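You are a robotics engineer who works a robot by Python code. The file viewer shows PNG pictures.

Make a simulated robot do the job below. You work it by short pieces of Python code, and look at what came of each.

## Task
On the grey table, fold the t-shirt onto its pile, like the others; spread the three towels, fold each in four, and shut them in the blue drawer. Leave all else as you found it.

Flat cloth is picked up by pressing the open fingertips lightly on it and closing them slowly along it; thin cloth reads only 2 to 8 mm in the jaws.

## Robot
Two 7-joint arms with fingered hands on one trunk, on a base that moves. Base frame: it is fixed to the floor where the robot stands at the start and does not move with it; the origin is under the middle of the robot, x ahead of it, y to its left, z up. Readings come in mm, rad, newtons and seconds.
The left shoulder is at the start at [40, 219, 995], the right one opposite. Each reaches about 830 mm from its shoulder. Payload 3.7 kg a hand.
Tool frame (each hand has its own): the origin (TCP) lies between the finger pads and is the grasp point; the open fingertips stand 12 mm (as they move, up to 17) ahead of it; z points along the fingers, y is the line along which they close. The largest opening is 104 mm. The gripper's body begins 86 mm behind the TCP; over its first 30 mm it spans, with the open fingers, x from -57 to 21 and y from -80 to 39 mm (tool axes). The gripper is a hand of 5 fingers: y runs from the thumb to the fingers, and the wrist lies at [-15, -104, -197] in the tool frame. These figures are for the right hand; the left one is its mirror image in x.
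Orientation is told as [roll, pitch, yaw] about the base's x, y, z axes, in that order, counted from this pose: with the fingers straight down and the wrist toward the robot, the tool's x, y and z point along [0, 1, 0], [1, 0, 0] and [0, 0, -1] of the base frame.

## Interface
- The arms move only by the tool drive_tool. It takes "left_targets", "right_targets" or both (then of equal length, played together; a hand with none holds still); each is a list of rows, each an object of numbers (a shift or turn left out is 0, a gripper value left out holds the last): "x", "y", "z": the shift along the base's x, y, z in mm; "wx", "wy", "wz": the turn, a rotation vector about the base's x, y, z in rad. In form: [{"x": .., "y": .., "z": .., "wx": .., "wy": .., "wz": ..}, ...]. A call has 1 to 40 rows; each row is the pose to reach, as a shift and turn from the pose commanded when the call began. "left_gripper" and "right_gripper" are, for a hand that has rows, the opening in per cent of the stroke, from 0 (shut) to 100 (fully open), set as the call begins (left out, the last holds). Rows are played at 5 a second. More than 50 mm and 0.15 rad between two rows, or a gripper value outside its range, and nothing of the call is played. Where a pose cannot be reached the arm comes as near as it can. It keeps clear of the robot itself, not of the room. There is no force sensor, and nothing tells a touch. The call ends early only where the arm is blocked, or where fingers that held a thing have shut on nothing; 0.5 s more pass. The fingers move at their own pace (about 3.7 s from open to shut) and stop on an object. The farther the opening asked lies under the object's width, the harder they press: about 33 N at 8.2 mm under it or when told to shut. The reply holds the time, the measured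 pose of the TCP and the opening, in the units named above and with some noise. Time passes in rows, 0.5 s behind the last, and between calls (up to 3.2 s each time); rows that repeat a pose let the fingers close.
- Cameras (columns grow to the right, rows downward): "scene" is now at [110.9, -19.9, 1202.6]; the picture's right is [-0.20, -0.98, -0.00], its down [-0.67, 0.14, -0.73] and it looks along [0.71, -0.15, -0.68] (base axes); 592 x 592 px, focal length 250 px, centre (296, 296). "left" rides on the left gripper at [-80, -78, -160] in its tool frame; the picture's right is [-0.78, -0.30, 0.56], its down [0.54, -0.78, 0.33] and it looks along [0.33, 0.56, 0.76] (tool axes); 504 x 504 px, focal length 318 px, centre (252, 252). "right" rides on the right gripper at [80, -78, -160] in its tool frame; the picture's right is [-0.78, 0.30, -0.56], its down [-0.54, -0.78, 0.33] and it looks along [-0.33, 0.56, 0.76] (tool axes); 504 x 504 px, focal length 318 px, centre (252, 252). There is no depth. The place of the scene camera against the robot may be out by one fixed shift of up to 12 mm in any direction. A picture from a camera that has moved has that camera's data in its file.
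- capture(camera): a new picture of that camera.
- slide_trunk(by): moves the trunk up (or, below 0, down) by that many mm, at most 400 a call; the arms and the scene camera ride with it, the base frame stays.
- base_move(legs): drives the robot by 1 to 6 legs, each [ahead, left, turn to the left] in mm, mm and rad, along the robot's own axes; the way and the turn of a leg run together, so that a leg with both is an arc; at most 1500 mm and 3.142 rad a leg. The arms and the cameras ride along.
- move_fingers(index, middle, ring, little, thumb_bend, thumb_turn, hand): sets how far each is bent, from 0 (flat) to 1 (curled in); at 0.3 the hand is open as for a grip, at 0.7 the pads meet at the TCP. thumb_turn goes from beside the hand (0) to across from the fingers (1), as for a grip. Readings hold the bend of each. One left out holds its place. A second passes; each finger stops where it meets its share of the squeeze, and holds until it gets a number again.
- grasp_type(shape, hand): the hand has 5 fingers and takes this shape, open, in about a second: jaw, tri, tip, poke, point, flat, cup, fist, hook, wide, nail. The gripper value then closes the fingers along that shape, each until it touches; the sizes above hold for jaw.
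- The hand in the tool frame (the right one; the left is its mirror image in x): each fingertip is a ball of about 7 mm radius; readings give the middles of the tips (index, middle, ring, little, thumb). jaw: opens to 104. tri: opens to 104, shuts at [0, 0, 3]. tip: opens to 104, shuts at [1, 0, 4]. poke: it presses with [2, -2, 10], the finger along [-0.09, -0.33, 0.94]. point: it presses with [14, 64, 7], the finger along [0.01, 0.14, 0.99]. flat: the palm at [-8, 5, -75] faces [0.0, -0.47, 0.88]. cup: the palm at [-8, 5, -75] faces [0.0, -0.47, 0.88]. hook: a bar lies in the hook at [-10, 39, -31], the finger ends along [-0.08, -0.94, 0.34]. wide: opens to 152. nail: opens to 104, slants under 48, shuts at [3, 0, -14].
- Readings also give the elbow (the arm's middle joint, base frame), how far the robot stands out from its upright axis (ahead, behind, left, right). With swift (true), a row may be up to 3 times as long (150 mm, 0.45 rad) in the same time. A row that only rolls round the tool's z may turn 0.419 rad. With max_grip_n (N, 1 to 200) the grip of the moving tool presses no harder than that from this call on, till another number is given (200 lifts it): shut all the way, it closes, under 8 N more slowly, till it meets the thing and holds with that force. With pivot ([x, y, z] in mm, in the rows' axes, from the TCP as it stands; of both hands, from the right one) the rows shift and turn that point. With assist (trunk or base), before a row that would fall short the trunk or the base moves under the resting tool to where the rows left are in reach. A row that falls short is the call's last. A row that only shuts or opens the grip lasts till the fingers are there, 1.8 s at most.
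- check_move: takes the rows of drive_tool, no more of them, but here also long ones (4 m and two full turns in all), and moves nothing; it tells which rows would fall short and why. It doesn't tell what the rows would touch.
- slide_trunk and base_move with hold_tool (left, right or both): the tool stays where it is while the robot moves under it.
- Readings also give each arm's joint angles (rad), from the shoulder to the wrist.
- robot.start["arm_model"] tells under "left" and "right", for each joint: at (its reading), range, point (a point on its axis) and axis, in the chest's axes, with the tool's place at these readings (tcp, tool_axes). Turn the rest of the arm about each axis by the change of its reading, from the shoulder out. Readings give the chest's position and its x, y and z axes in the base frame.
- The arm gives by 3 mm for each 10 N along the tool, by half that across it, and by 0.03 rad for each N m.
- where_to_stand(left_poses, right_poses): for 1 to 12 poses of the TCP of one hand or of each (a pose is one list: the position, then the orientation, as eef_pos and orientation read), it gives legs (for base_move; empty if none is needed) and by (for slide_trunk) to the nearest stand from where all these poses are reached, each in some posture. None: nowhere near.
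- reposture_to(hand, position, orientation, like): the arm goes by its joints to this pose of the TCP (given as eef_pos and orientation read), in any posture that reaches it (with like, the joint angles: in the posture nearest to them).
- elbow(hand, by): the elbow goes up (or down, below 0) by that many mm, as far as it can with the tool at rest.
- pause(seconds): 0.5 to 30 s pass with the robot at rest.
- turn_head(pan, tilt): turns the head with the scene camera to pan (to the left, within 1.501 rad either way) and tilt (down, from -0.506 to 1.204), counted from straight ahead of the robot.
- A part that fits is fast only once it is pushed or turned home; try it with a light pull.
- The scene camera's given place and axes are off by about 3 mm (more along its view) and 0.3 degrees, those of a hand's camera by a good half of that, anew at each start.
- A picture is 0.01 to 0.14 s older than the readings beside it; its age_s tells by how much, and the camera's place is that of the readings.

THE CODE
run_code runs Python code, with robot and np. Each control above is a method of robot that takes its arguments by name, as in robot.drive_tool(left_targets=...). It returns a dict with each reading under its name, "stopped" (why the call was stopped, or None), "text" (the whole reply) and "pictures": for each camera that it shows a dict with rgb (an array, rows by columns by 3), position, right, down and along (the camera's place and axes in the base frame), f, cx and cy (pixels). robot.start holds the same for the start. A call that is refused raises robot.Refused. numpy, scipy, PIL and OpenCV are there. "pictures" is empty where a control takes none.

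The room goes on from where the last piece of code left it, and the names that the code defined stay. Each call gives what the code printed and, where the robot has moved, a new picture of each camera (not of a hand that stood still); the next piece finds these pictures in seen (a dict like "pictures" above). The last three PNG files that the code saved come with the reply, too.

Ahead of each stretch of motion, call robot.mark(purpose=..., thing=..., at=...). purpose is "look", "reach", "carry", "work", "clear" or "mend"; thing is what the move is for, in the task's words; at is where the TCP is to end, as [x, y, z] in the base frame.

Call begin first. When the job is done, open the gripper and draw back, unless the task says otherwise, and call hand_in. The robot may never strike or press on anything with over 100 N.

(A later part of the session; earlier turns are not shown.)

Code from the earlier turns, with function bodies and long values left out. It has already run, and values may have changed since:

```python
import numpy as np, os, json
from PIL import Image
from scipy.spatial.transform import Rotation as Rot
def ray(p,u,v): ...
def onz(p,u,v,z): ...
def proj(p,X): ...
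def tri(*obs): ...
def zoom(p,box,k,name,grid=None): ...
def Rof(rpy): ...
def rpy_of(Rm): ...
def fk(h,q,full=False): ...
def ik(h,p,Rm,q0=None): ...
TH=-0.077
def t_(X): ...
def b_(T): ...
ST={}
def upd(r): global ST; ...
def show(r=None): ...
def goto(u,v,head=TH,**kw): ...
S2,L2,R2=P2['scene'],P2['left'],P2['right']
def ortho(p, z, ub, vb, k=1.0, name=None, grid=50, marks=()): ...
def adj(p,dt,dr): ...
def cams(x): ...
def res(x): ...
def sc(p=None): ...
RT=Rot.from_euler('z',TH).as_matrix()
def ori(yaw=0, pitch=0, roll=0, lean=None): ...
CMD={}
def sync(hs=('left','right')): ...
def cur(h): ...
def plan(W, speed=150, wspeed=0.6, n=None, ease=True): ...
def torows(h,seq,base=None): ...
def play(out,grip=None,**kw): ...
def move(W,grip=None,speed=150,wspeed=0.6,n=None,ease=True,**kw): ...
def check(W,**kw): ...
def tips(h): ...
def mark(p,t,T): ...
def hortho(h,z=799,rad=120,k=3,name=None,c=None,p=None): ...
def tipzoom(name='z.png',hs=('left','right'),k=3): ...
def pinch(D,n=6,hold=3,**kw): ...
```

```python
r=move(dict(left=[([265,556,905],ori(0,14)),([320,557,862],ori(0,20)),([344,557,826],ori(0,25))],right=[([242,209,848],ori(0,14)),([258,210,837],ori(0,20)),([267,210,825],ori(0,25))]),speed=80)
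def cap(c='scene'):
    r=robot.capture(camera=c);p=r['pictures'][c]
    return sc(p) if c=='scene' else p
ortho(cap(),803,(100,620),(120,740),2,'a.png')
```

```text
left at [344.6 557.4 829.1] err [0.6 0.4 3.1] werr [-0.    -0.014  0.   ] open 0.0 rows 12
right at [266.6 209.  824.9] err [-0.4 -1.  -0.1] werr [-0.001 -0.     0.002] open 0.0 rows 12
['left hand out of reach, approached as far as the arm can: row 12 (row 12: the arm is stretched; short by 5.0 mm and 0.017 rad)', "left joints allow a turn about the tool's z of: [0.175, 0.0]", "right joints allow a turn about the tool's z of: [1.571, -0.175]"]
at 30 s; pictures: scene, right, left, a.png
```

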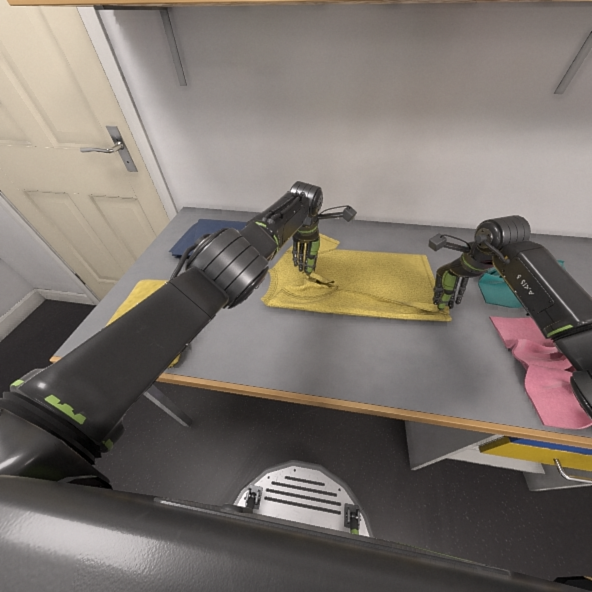

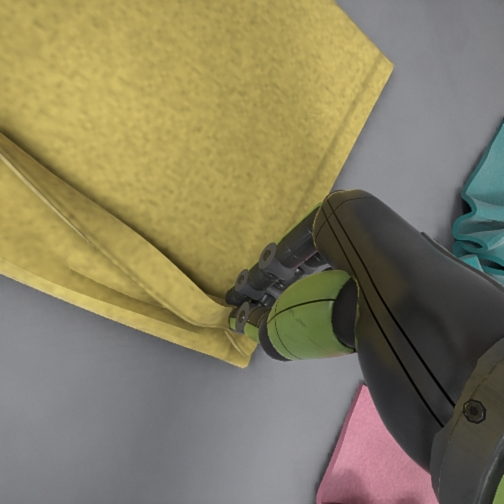

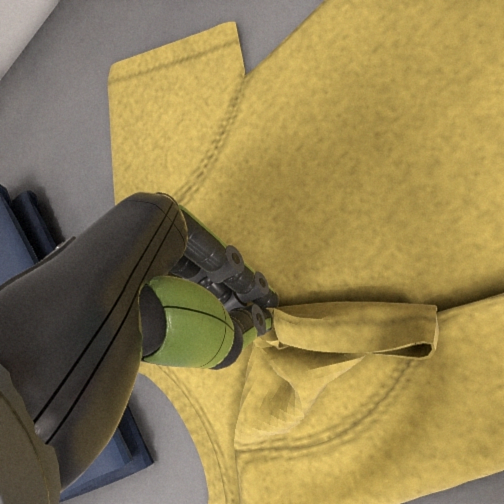

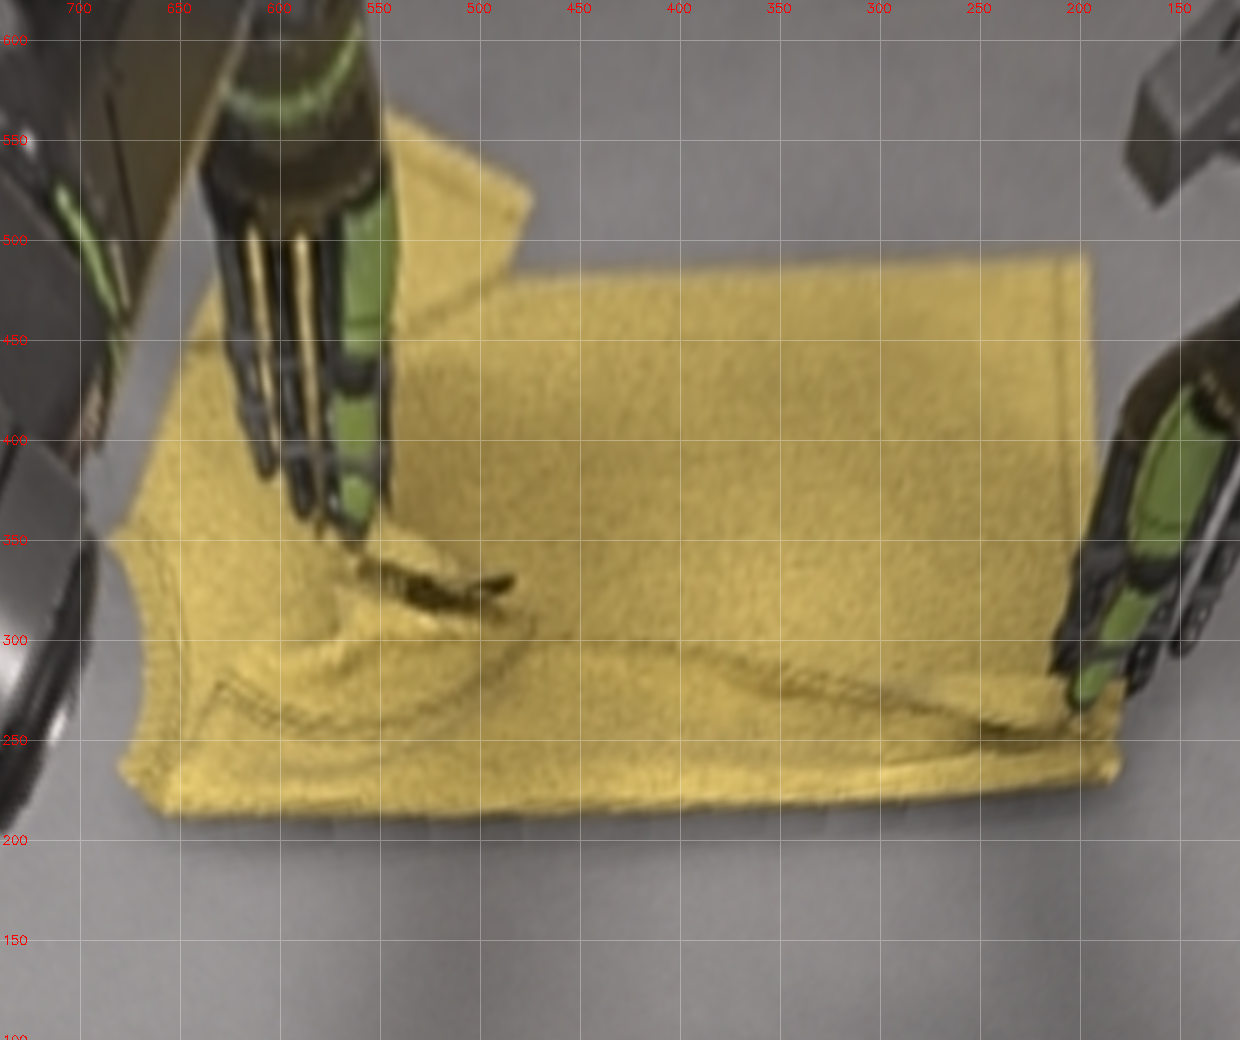

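```python
sync(['left'])
mark("clear","t-shirt",[420,557,880])
r=move(dict(left=[([352,557,828],ori(0,18)),([368,557,826],ori(0,10)),([400,557,826],ori(0,0)),([420,557,885],ori(0,-8))],
            right=[([274,210,825],ori(0,20)),([288,210,823],ori(0,12)),([320,210,822],ori(0,0)),([345,210,880],ori(0,-8))]),grip=dict(left=32,right=32),speed=[20,30,60,100])
ortho(cap(),803,(100,620),(120,740),2,'a.png')
```

```text
left at [417.1 556.2 886. ] err [-2.9 -0.8  1. ] werr [-0.     0.004  0.002] open 34.2 rows 11
right at [344.3 209.3 879.7] err [-0.7 -0.7 -0.3] werr [-0.003  0.005  0.002] open 34.3 rows 11
["left joints allow a turn about the tool's z of: [0.873, -0.698]", "right joints allow a turn about the tool's z of: [1.92, -0.175]"]
at 35 s; pictures: scene, right, left, a.png
```

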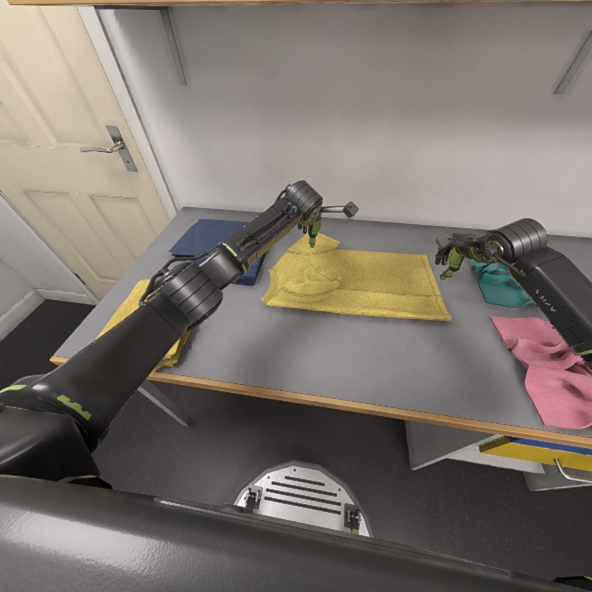

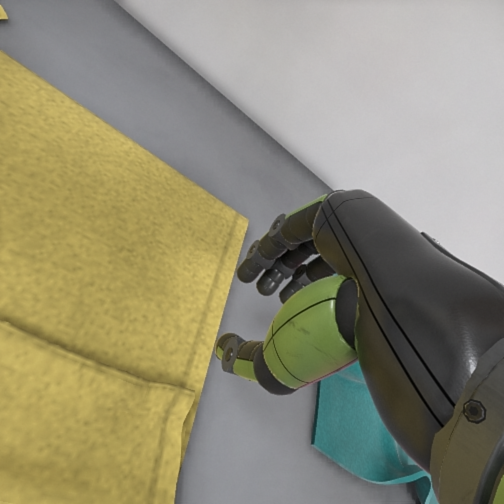

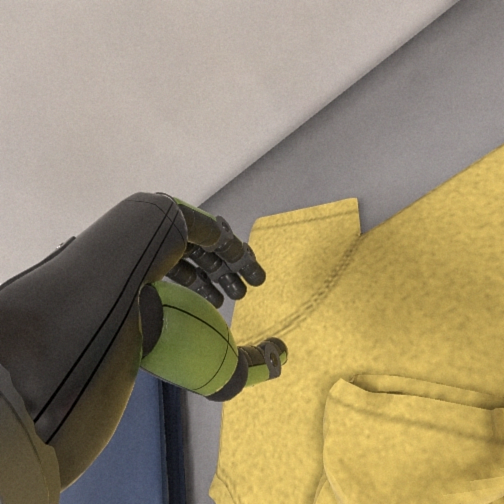

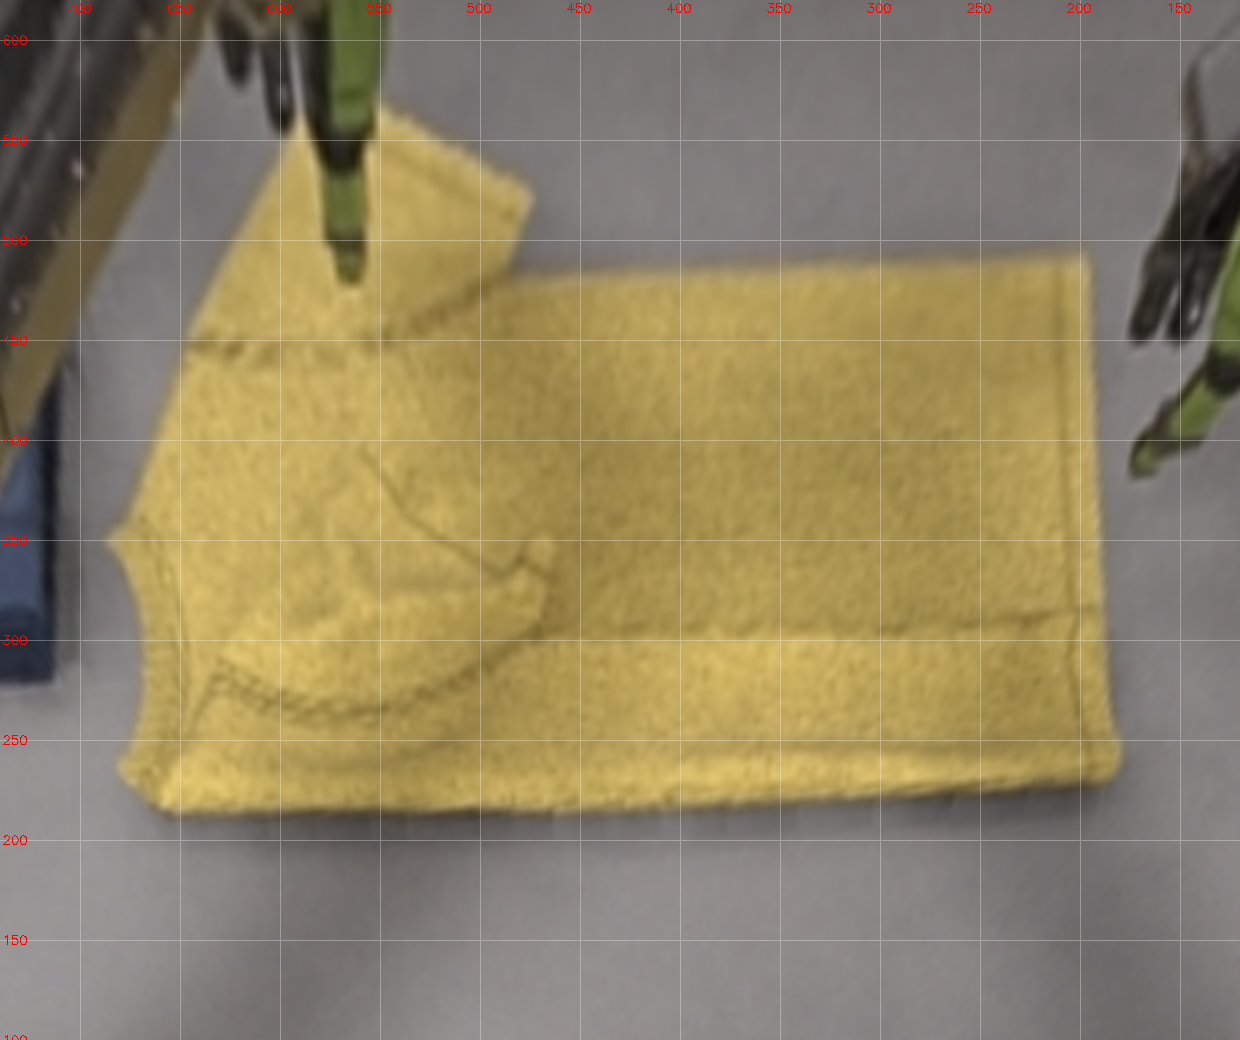

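```python
def reach(h,T,Rm,bu,bv,cz,head=TH,q0=None):
    B=b_([bu,bv,cz]);Rz=Rot.from_euler('z',head).as_matrix()
    q,e=ik(h,Rz.T@(b_(T)-B)-[2,0,0],Rz.T@Rm,ST[h+'_joint angles'] if q0 is None else q0)
    return q.round(2),round(e,1)
hortho('left',c=[500,550,0],rad=130,name='a.png');hortho('right',c=[420,260,0],rad=130,name='b.png')
for bu in(-200,-185,-170):
  for cz in(1135,1100):
    print(bu,cz,reach('left',[548,562,808],ori(0),bu,430,cz),reach('right',[463,222,808],ori(0),bu,430,cz))
print(reach('left',[250,560,828],ori(0,-25),-185,430,1135),reach('right',[360,215,828],ori(0,-25),-185,430,1135))
```

```text
-200 1135 (array([ 1.32, -0.07, -0.94,  0.13,  0.74, -0.75,  0.25]), np.float64(8.3)) (array([ 0.99,  0.45, -0.89,  1.15, -2.52,  1.11, -2.6 ]), np.float64(0.0))
-200 1100 (array([ 1.36, -0.08, -0.67,  0.13,  0.51, -0.83,  0.22]), np.float64(2.7)) (array([ 1.03,  0.47, -0.88,  1.2 , -2.49,  1.18, -2.6 ]), np.float64(0.0))
-185 1135 (array([ 1.22,  0.01, -0.82,  0.39,  0.55, -0.88,  0.35]), np.float64(0.0)) (array([ 0.96,  0.49, -0.89,  1.24, -2.53,  1.14, -2.56]), np.float64(0.0))
-185 1100 (array([ 1.24,  0.06, -0.82,  0.52,  0.56, -0.99,  0.38]), np.float64(0.0)) (array([ 1.  ,  0.51, -0.88,  1.29, -2.5 ,  1.21, -2.56]), np.float64(0.0))
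-170 1135 (array([ 1.14,  0.11, -0.85,  0.64,  0.53, -0.98,  0.45]), np.float64(0.0)) (array([ 0.92,  0.53, -0.89,  1.33, -2.54,  1.16, -2.53]), np.float64(0.0))
-170 1100 (array([ 1.18,  0.13, -0.84,  0.72,  0.54, -1.07,  0.46]), np.float64(0.0)) (array([ 0.97,  0.55, -0.88,  1.38, -2.5 ,  1.24, -2.53]), np.float64(0.0))
(array([ 0.44,  0.72, -1.06,  2.3 , -0.28, -1.41,  1.23]), np.float64(0.0)) (array([ 0.17,  0.35, -0.08,  1.95, -2.83,  1.  , -2.97]), np.float64(39.2))
at 35 s; pictures: a.png, b.png
```

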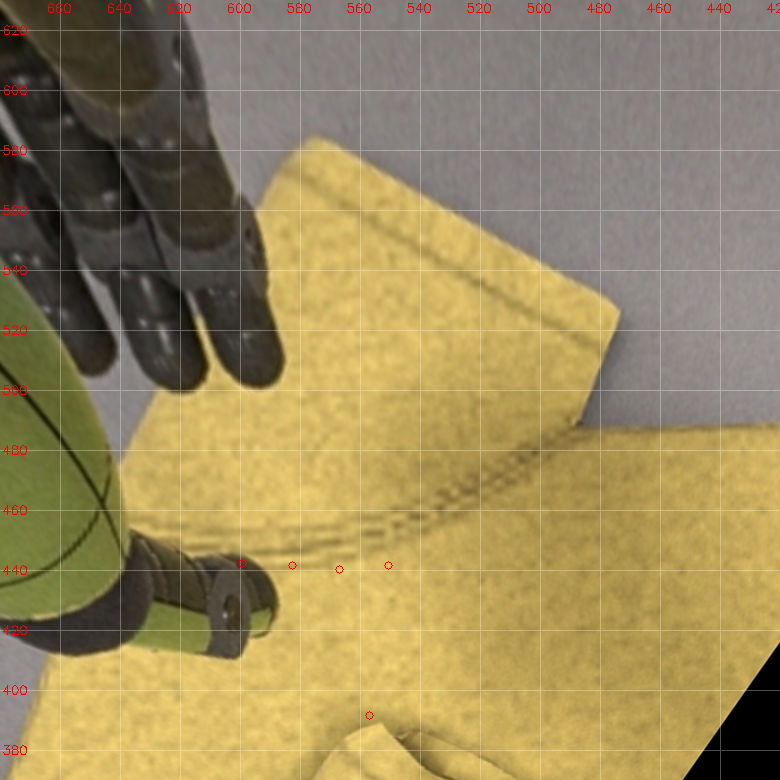

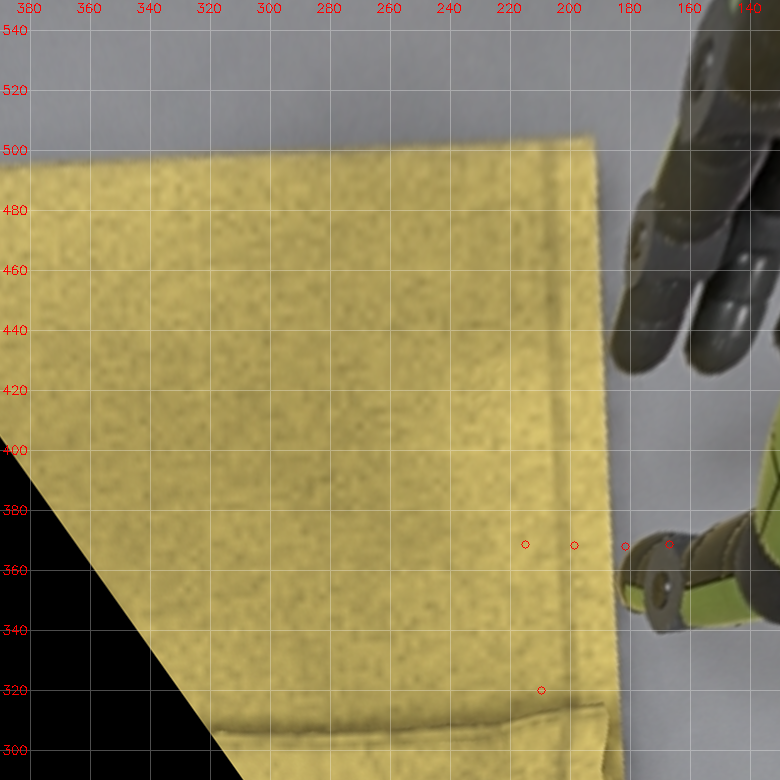

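```python
def baseT():
    x,y,a=ST['robot x, y, heading'];T=t_([x,y,0]);return T[0],T[1],ST['chest position'][2],a
def fkT(h,q,pts_tool=None):
    bu,bv,cz,a=baseT();B=b_([bu,bv,cz]);Rz=Rot.from_euler('z',a).as_matrix()
    T,A,J=fk(h,q,True);T=B+Rz@(T+[2,0,0]);A=Rz@A
    return t_(T),A,t_(np.array([B+Rz@j for j in J]))
bu,bv,cz,a=baseT();print(bu,bv,cz,a)
q0=np.array(ST['right_joint angles']);print(q0,ST['left_joint angles'])
qf=q0+[0,0,0,0,np.pi,0,np.pi];qf[5]=-q0[5]
q1,e=reach('right',[355,290,905],ori(0),bu,bv,cz,a,q0=qf);print(q1,e)
for s in np.linspace(0,1,11):
    T,A,J=fkT('right',q0+(q1-q0)*s);cam=t_(b_(T)+A@[80,-78,-160]);print(T.round(),cam.round(),J[5].round())
```

```text
-298.75669690342767 507.92345491752343 1138.2 -0.08
[ 0.944  0.735 -0.792  1.438 -2.436  1.1   -2.637] [1.176, 0.066, -0.909, 0.89, 0.384, -1.121, 0.693]
[ 1.11  0.52 -0.86  1.3   0.71 -1.31  0.54] 0.0
[344. 213. 884.] [ 244.  293. 1031.] [ 211.  199. 1065.]
[358. 309. 928.] [ 257.  300. 1095.] [ 215.  206. 1068.]
[ 367.  369. 1005.] [ 272.  270. 1144.] [ 219.  213. 1071.]
[ 380.  381. 1090.] [ 291.  222. 1157.] [ 224.  221. 1075.]
[ 401.  350. 1155.] [ 308.  180. 1130.] [ 228.  228. 1078.]
[ 427.  294. 1178.] [ 315.  169. 1078.] [ 231.  236. 1082.]
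[ 450.  239. 1154.] [ 309.  195. 1026.] [ 235.  244. 1086.]
[ 460.  208. 1093.] [294. 247. 999.] [ 239.  252. 1090.]
[ 448.  210. 1018.] [ 278.  304. 1004.] [ 242.  261. 1094.]
[412. 242. 950.] [ 271.  348. 1033.] [ 245.  269. 1099.]
[356. 293. 907.] [ 276.  372. 1066.] [ 248.  277. 1103.]
at 35 s; pictures: none, as the robot has not moved
```

```python
mark("reach","t-shirt",[470,218,812])
r=upd(robot.reposture_to(hand='right',position=[float(a) for a in b_([355,290,905])],orientation=[0,0,TH],like=[float(a) for a in q1]))
print(r['stopped'],ST['right_joint angles'])
goto(-178,440);sync();show()
r=move(dict(left=[([545,530,870],ori(0)),([551,563,828],None)],right=[([474,220,870],ori(0)),([472,218,828],None)]),speed=110)
hortho('left',name='a.png',p=cap('left'));hortho('right',name='b.png',p=cap('right'))
```

```text
None [1.098, 0.506, -0.822, 1.304, 0.688, -1.339, 0.527]
t 41.5 stopped None base [606.2, 450.7, -0.074] chest z 1137.8
left T [538.7 491.3 885.8] rpy [0.0, -0.136, -0.07] open 34.2 jaw q [1.176, 0.068, -0.909, 0.897, 0.384, -1.126, 0.693] elb [ 159.  663. 1028.]
right T [478.4 224.7 904.9] rpy [0.0, 0.002, -0.073] open 34.3 jaw q [1.098, 0.506, -0.824, 1.306, 0.686, -1.339, 0.529] elb [ 123.   79. 1021.]
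left at [550.9 563.3 827.8] err [-0.1  0.3 -0.2] werr [-0.005 -0.004 -0.   ] open 34.2 rows 5
right at [472.  217.5 827.8] err [-0.  -0.5 -0.2] werr [-0.     0.003  0.005] open 34.3 rows 5
["left joints allow a turn about the tool's z of: [0.349, -0.349]", "right joints allow a turn about the tool's z of: [1.396, -1.222]"]
at 43 s; pictures: scene, right, left, a.png, b.png
```

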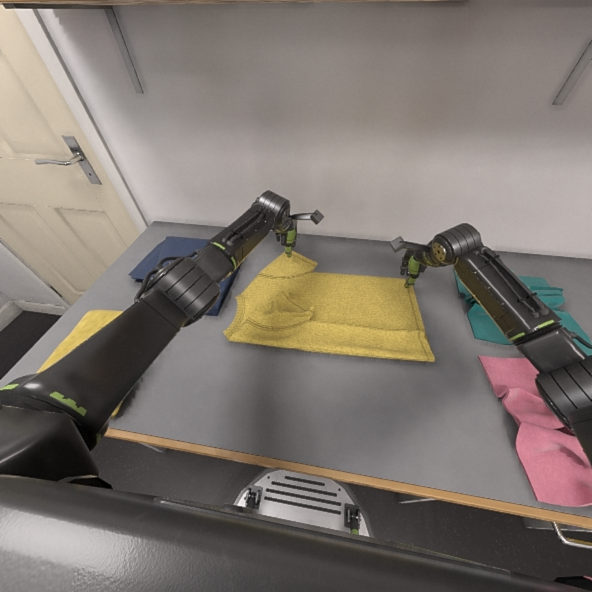

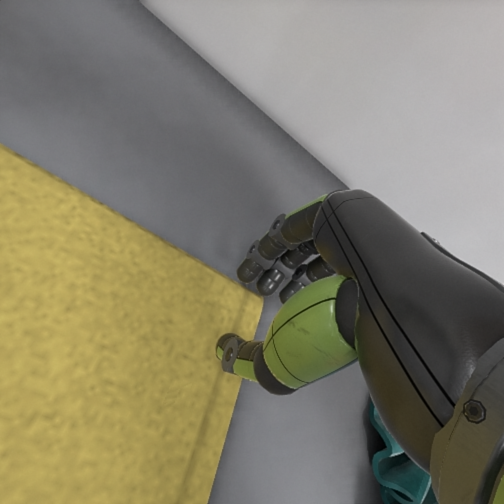

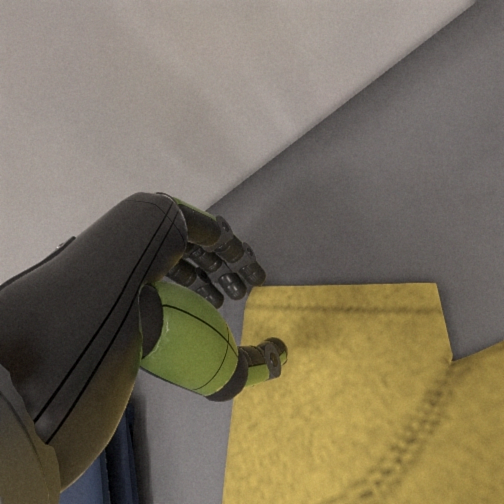

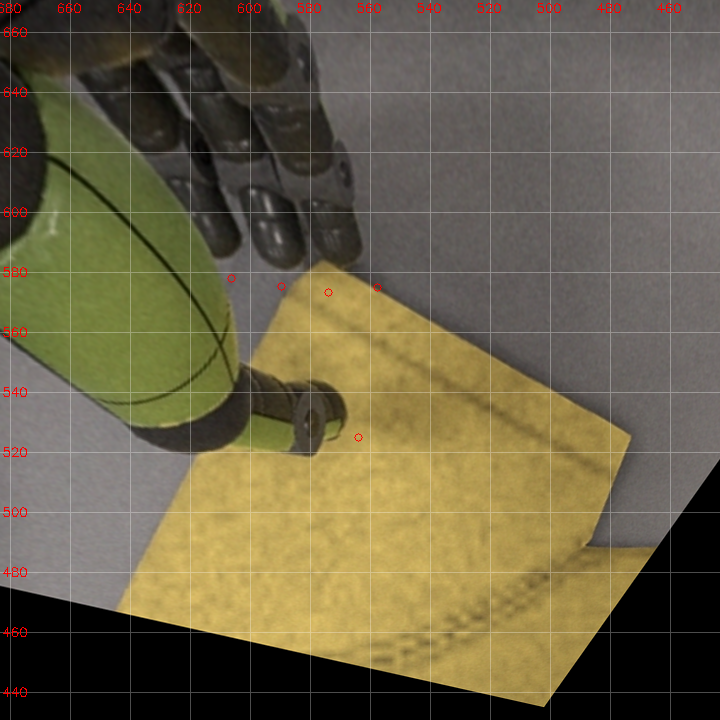

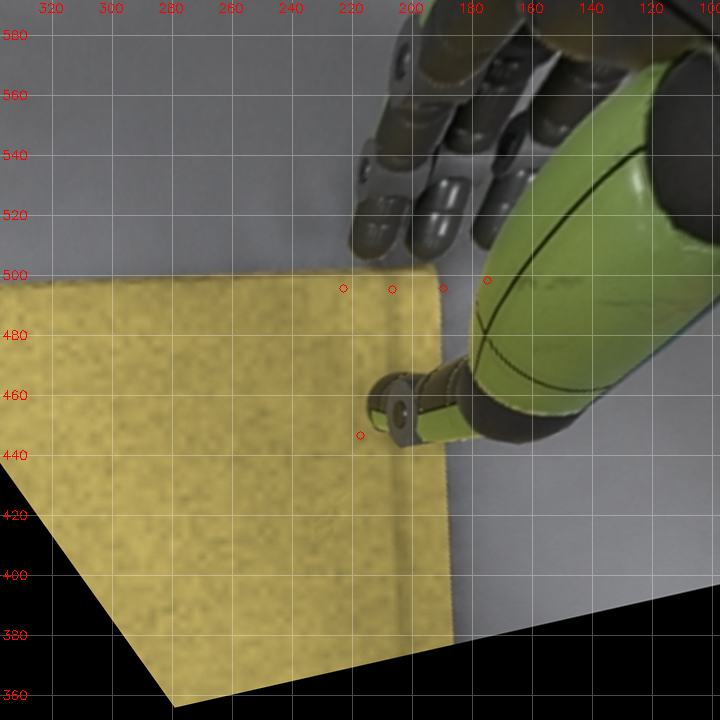

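```python
r=move(dict(left=[([550,564,808.5],None)],right=[([475,219,808.5],None)]),speed=30)
e=[ST[h+'_eef_pos'][2]-CMD[h][0][2] for h in('left','right')]
if min(e)>1.2:
    r=pinch(dict(left=[-13,0,0],right=[-13,0,0]),n=5,hold=4)
print(ST['left_fingertips'],ST['right_fingertips'])
```

```text
left at [550.  564.6 809.6] err [-0.   0.6  1.1] werr [-0.002 -0.002 -0.   ] open 34.3 rows 4
right at [474.5 219.6 810.6] err [-0.5  0.6  2.1] werr [0.002 0.002 0.005] open 34.6 rows 4
["left joints allow a turn about the tool's z of: [0.349, -0.349]", "right joints allow a turn about the tool's z of: [1.396, -1.047]"]
[[-5.9, 24.0, 4.1], [10.5, 22.6, 3.6], [26.2, 24.5, -0.1], [42.9, 27.1, -12.1], [-0.6, -24.4, 3.1]] [[5.5, 23.9, 4.1], [-10.9, 23.5, 4.2], [-28.0, 23.7, 0.1], [-42.7, 26.1, -12.2], [0.1, -25.1, 3.0]]
at 44 s; pictures: scene, right, left
```

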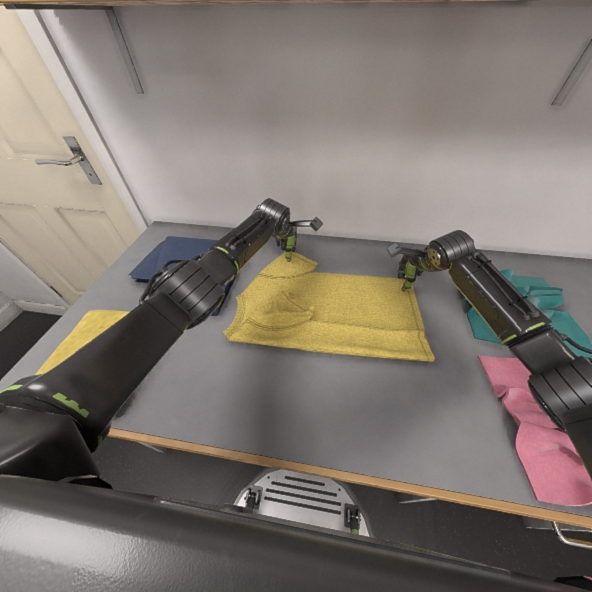

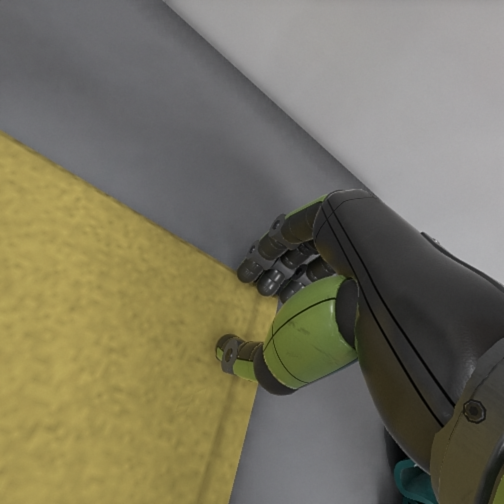

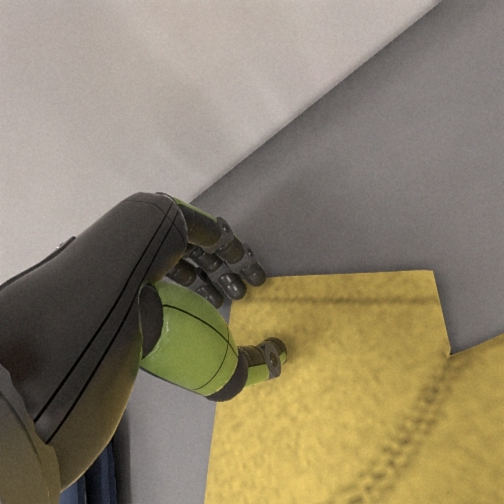

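```python
r=pinch(dict(left=[-13,0,-1.5],right=[-13,0,-0.5]),n=4,hold=4)
mark("work","t-shirt",[248,556,830])
r=move(dict(left=[([520,563,868],None),([470,562,912],None),([405,560,928],ori(0,-8))],right=[([458,219,833],None),([440,218,853],None),([412,216,862],ori(0,-8))]),speed=100)
```

```text
left at [536.8 564.1 809.5] err [-0.2  0.1  2.5] werr [-0.004 -0.002 -0.   ] open 0.0 rows 8
right at [462.3 219.7 811.4] err [0.3 0.7 3.4] werr [ 0.003 -0.002 -0.003] open 0.0 rows 8
["left joints allow a turn about the tool's z of: [0.524, -0.524]", "right joints allow a turn about the tool's z of: [1.571, -1.222]"]
left at [404.4 560.7 927.9] err [-0.6  0.7 -0.1] werr [-0.    -0.    -0.002] open 0.0 rows 10
right at [411.9 216.8 862.2] err [-0.1  0.8  0.2] werr [ 0.002  0.004 -0.004] open 0.0 rows 10
["left joints allow a turn about the tool's z of: [2.443, -0.873]", "right joints allow a turn about the tool's z of: [2.618, -2.269]"]
at 50 s; pictures: scene, right, left
```

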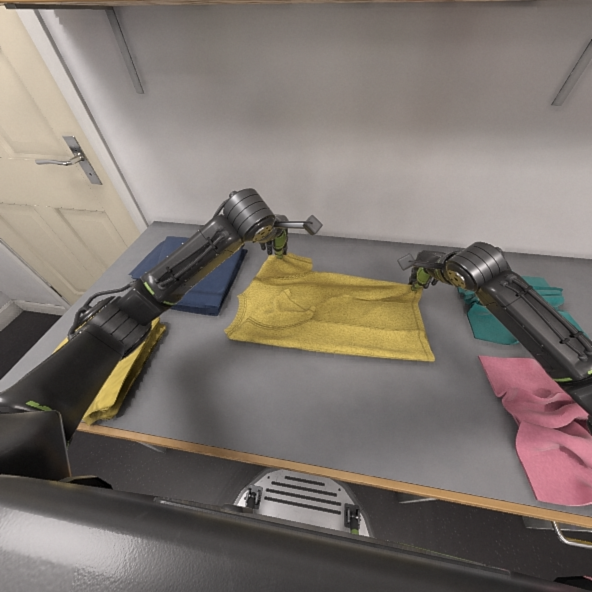

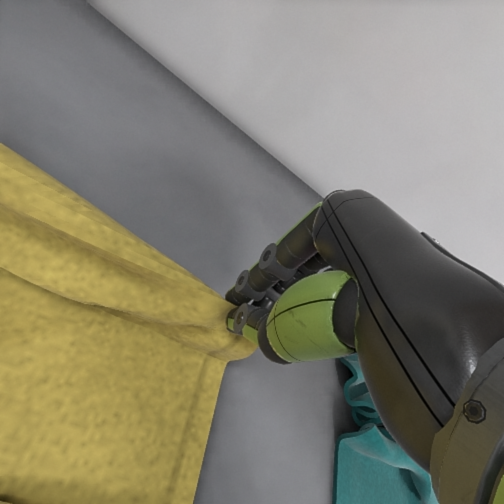

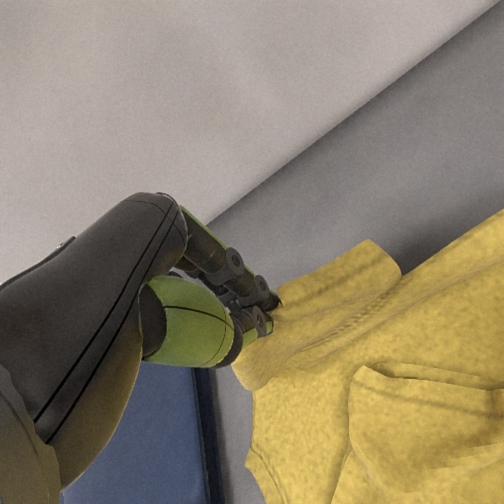

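```python
W=dict(left=[([335,559,915],ori(0,-14)),([277,557,872],ori(0,-20)),([250,556,834],ori(0,-22))],right=[([385,215,857],ori(0,-14)),([362,214,843],ori(0,-20)),([350,213,826],ori(0,-22))])
r=move(W,speed=90)
ortho(cap(),806,(100,620),(120,740),2,'a.png')
```

```text
left at [250.5 555.9 834.9] err [ 0.5 -0.1  0.9] werr [-0.002  0.004 -0.002] open 0.0 rows 11
right at [349.6 213.5 826.7] err [-0.4  0.5  0.7] werr [-0.005  0.004  0.   ] open 0.0 rows 11
["left joints allow a turn about the tool's z of: [5.411, -1.222]", "right joints allow a turn about the tool's z of: [1.92, -0.873]"]
at 57 s; pictures: scene, right, left, a.png
```

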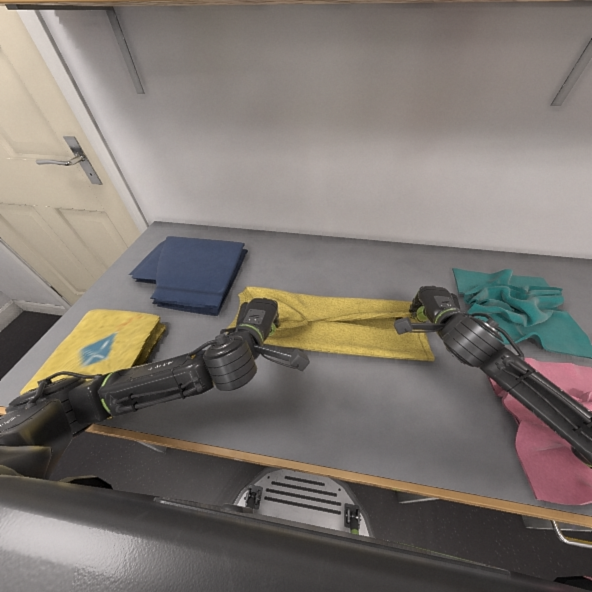

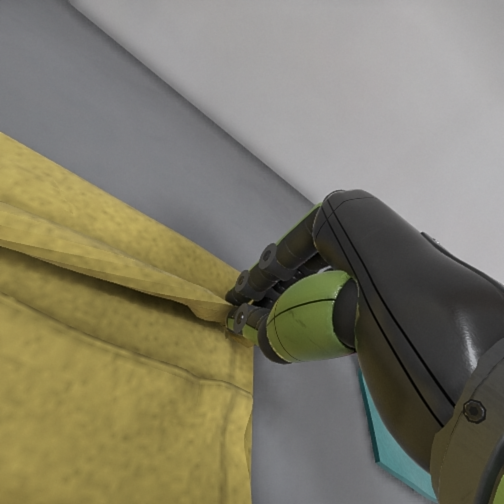

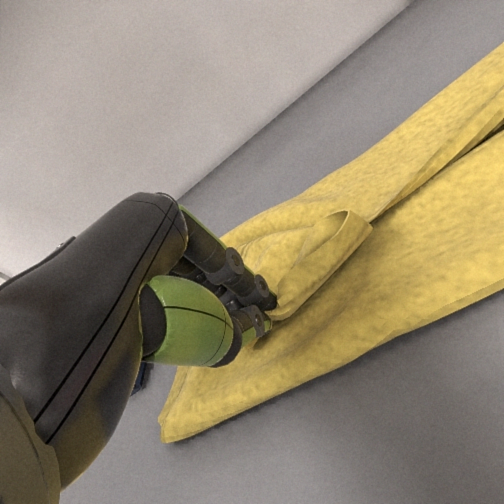

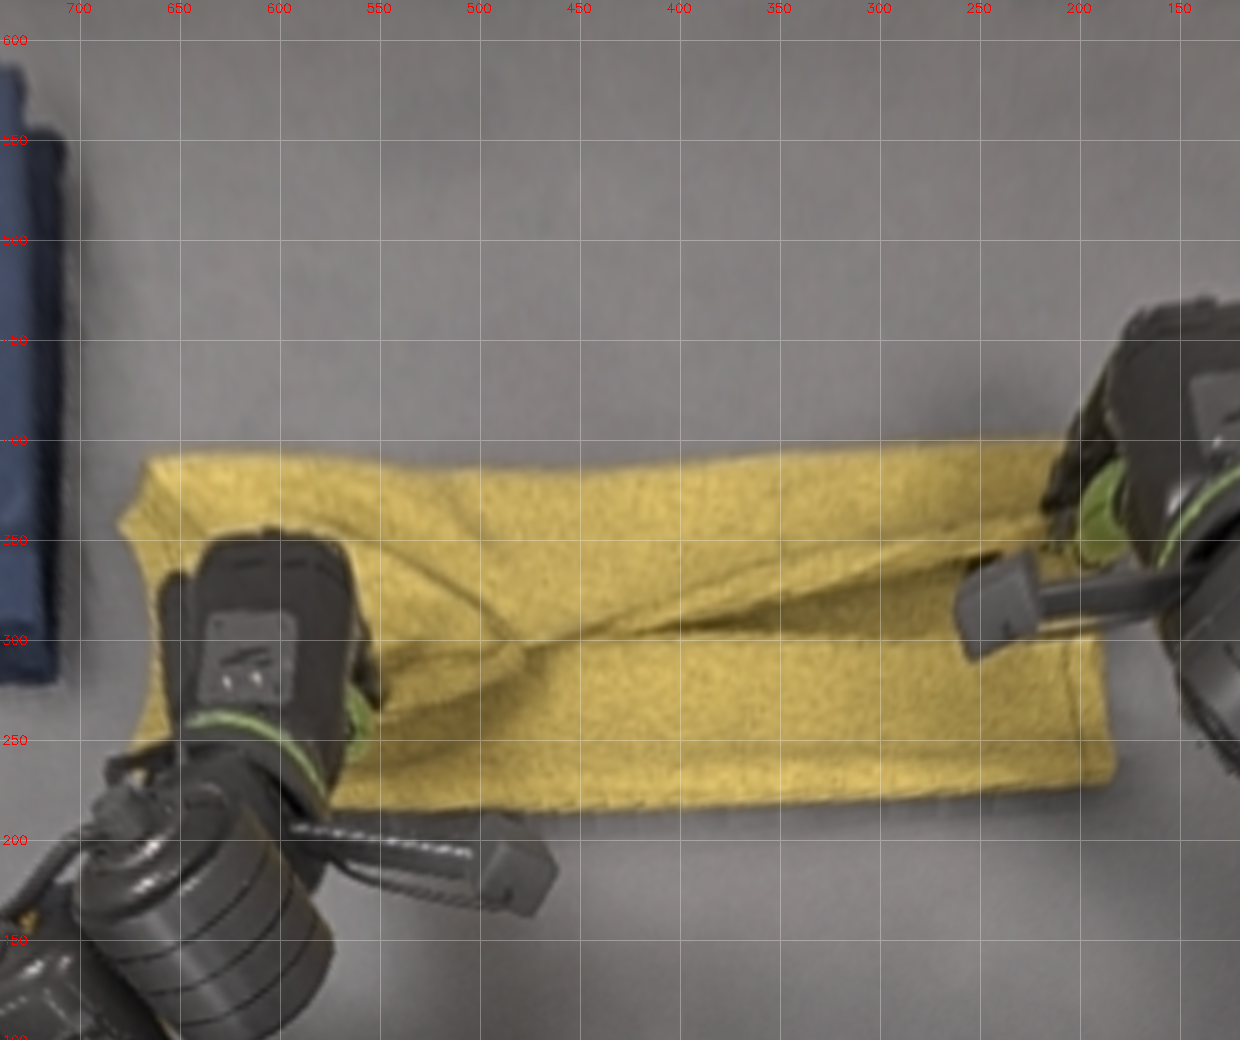

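```python
ortho(sc(S2),832,(-30,290),(780,1080),2,'a.png',grid=20)
ortho(L2,832,(-30,290),(780,1080),2,'b.png',grid=20)
ortho(sc(),832,(-30,290),(780,1080),2,'c.png',grid=20)
Image.fromarray(np.hstack([np.array(Image.open(n)) for n in('a.png','b.png','c.png')])).save('a.png');os.remove('b.png');os.remove('c.png')
```

```text
at 57 s; pictures: a.png
```

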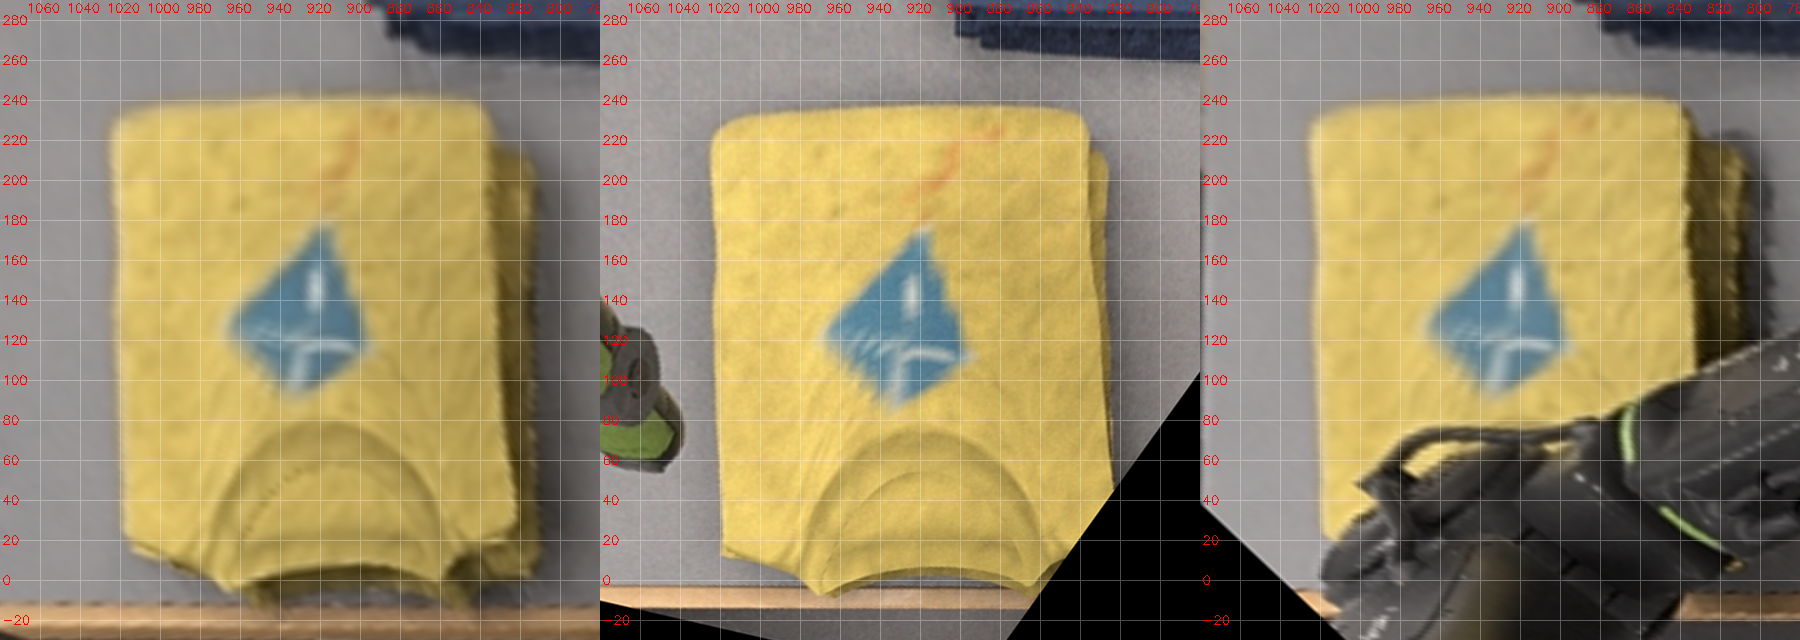

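```python
r=move(dict(left=[([266,556,834],None)],right=[([366,213,826],None)]),speed=30)
mark("clear","t-shirt",[200,560,890])
r=move(dict(left=[([256,556,833],ori(0,-18)),([240,556,831],ori(0,-10)),([208,556,830],ori(0,0)),([200,565,890],ori(0,0))],
            right=[([356,213,825],ori(0,-18)),([340,213,823],ori(0,-10)),([305,213,823],ori(0,0)),([295,200,885],ori(0,0))]),grip=dict(left=32,right=32),speed=[22,35,60,100])
ortho(cap(),806,(100,620),(120,740),2,'a.png')
```

```text
left at [266.7 556.5 834.1] err [0.7 0.5 0.1] werr [-0.    -0.002 -0.004] open 0.0 rows 3
right at [365.4 213.8 826.1] err [-0.6  0.8  0.1] werr [-0.002 -0.003 -0.001] open 0.0 rows 3
["left joints allow a turn about the tool's z of: [5.236, -1.222]", "right joints allow a turn about the tool's z of: [2.094, -0.873]"]
left at [200.6 565.2 890.6] err [0.6 0.2 0.6] werr [ 0.002 -0.    -0.001] open 33.7 rows 11
right at [294.6 200.4 885.2] err [-0.4  0.4  0.2] werr [-0.004 -0.003  0.002] open 35.1 rows 11
["left joints allow a turn about the tool's z of: [4.538, -0.175]", "right joints allow a turn about the tool's z of: [1.92, -3.665]"]
at 62 s; pictures: scene, right, left, a.png
```

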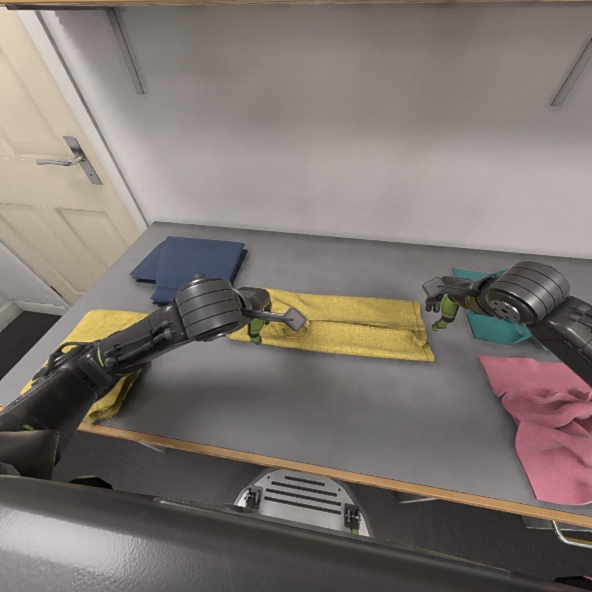

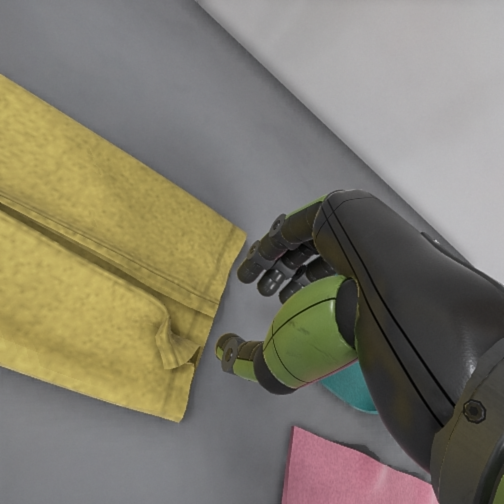

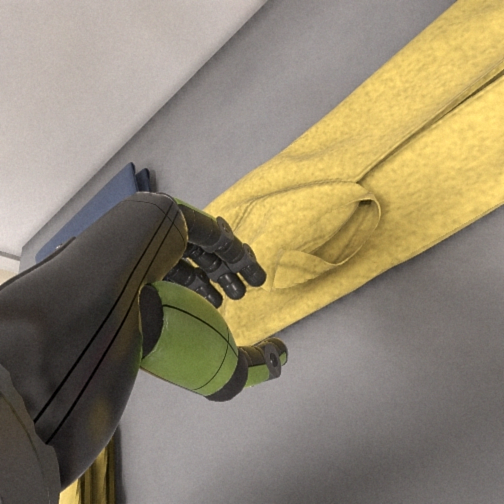

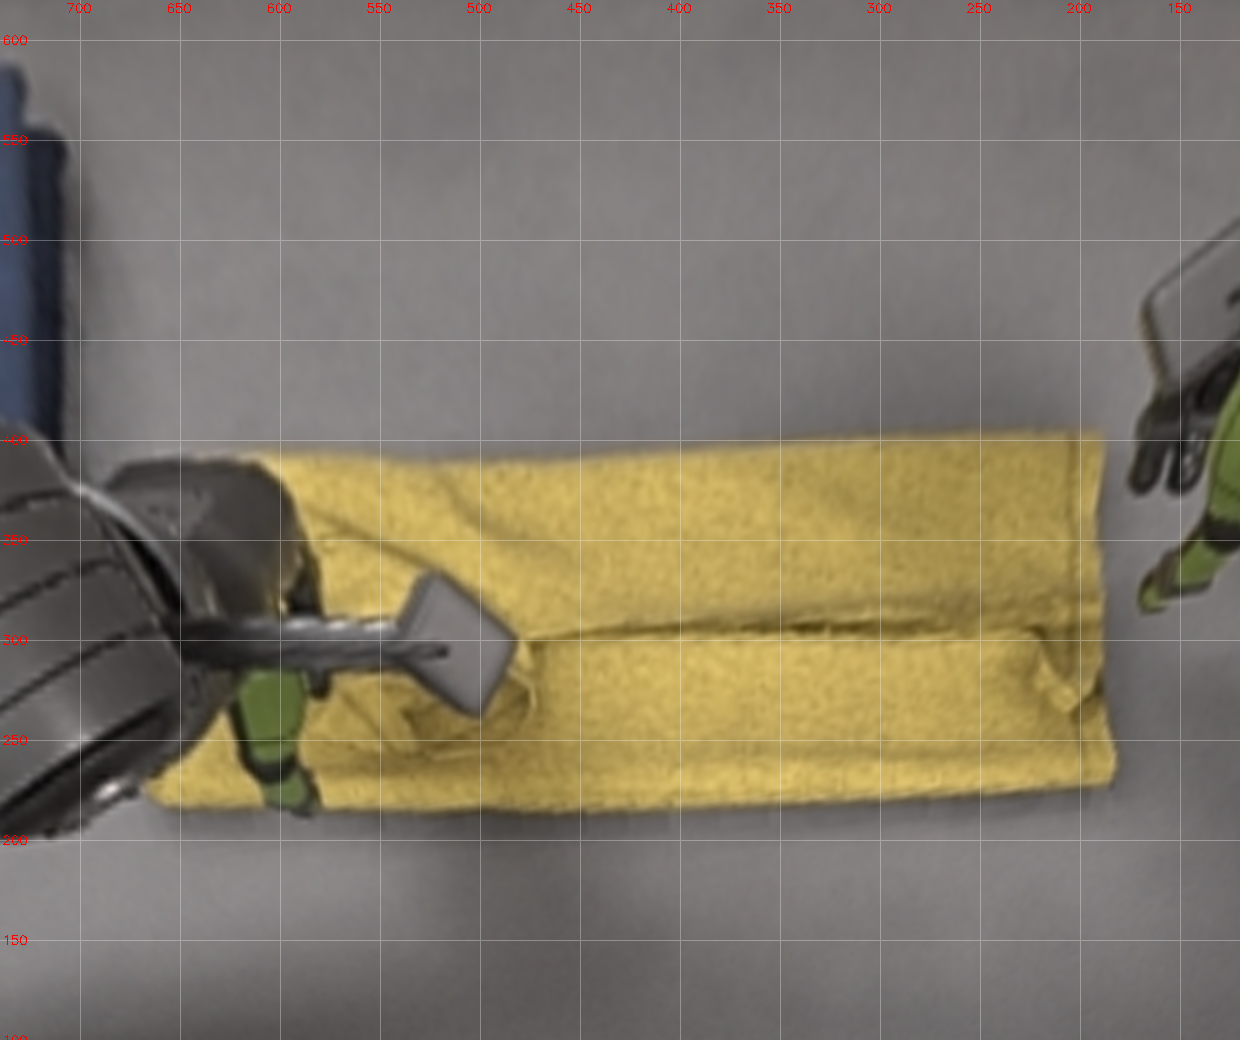

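```python
zoom(seen['right'],(80,200,280,440),4.5,'a.png',20)
zoom(seen['left'],(200,130,440,360),4.5,'b.png',20)
hortho('right',z=806,c=[310,260,0],rad=120,k=4,name='c.png')
```

```text
at 62 s; pictures: a.png, b.png, c.png
```

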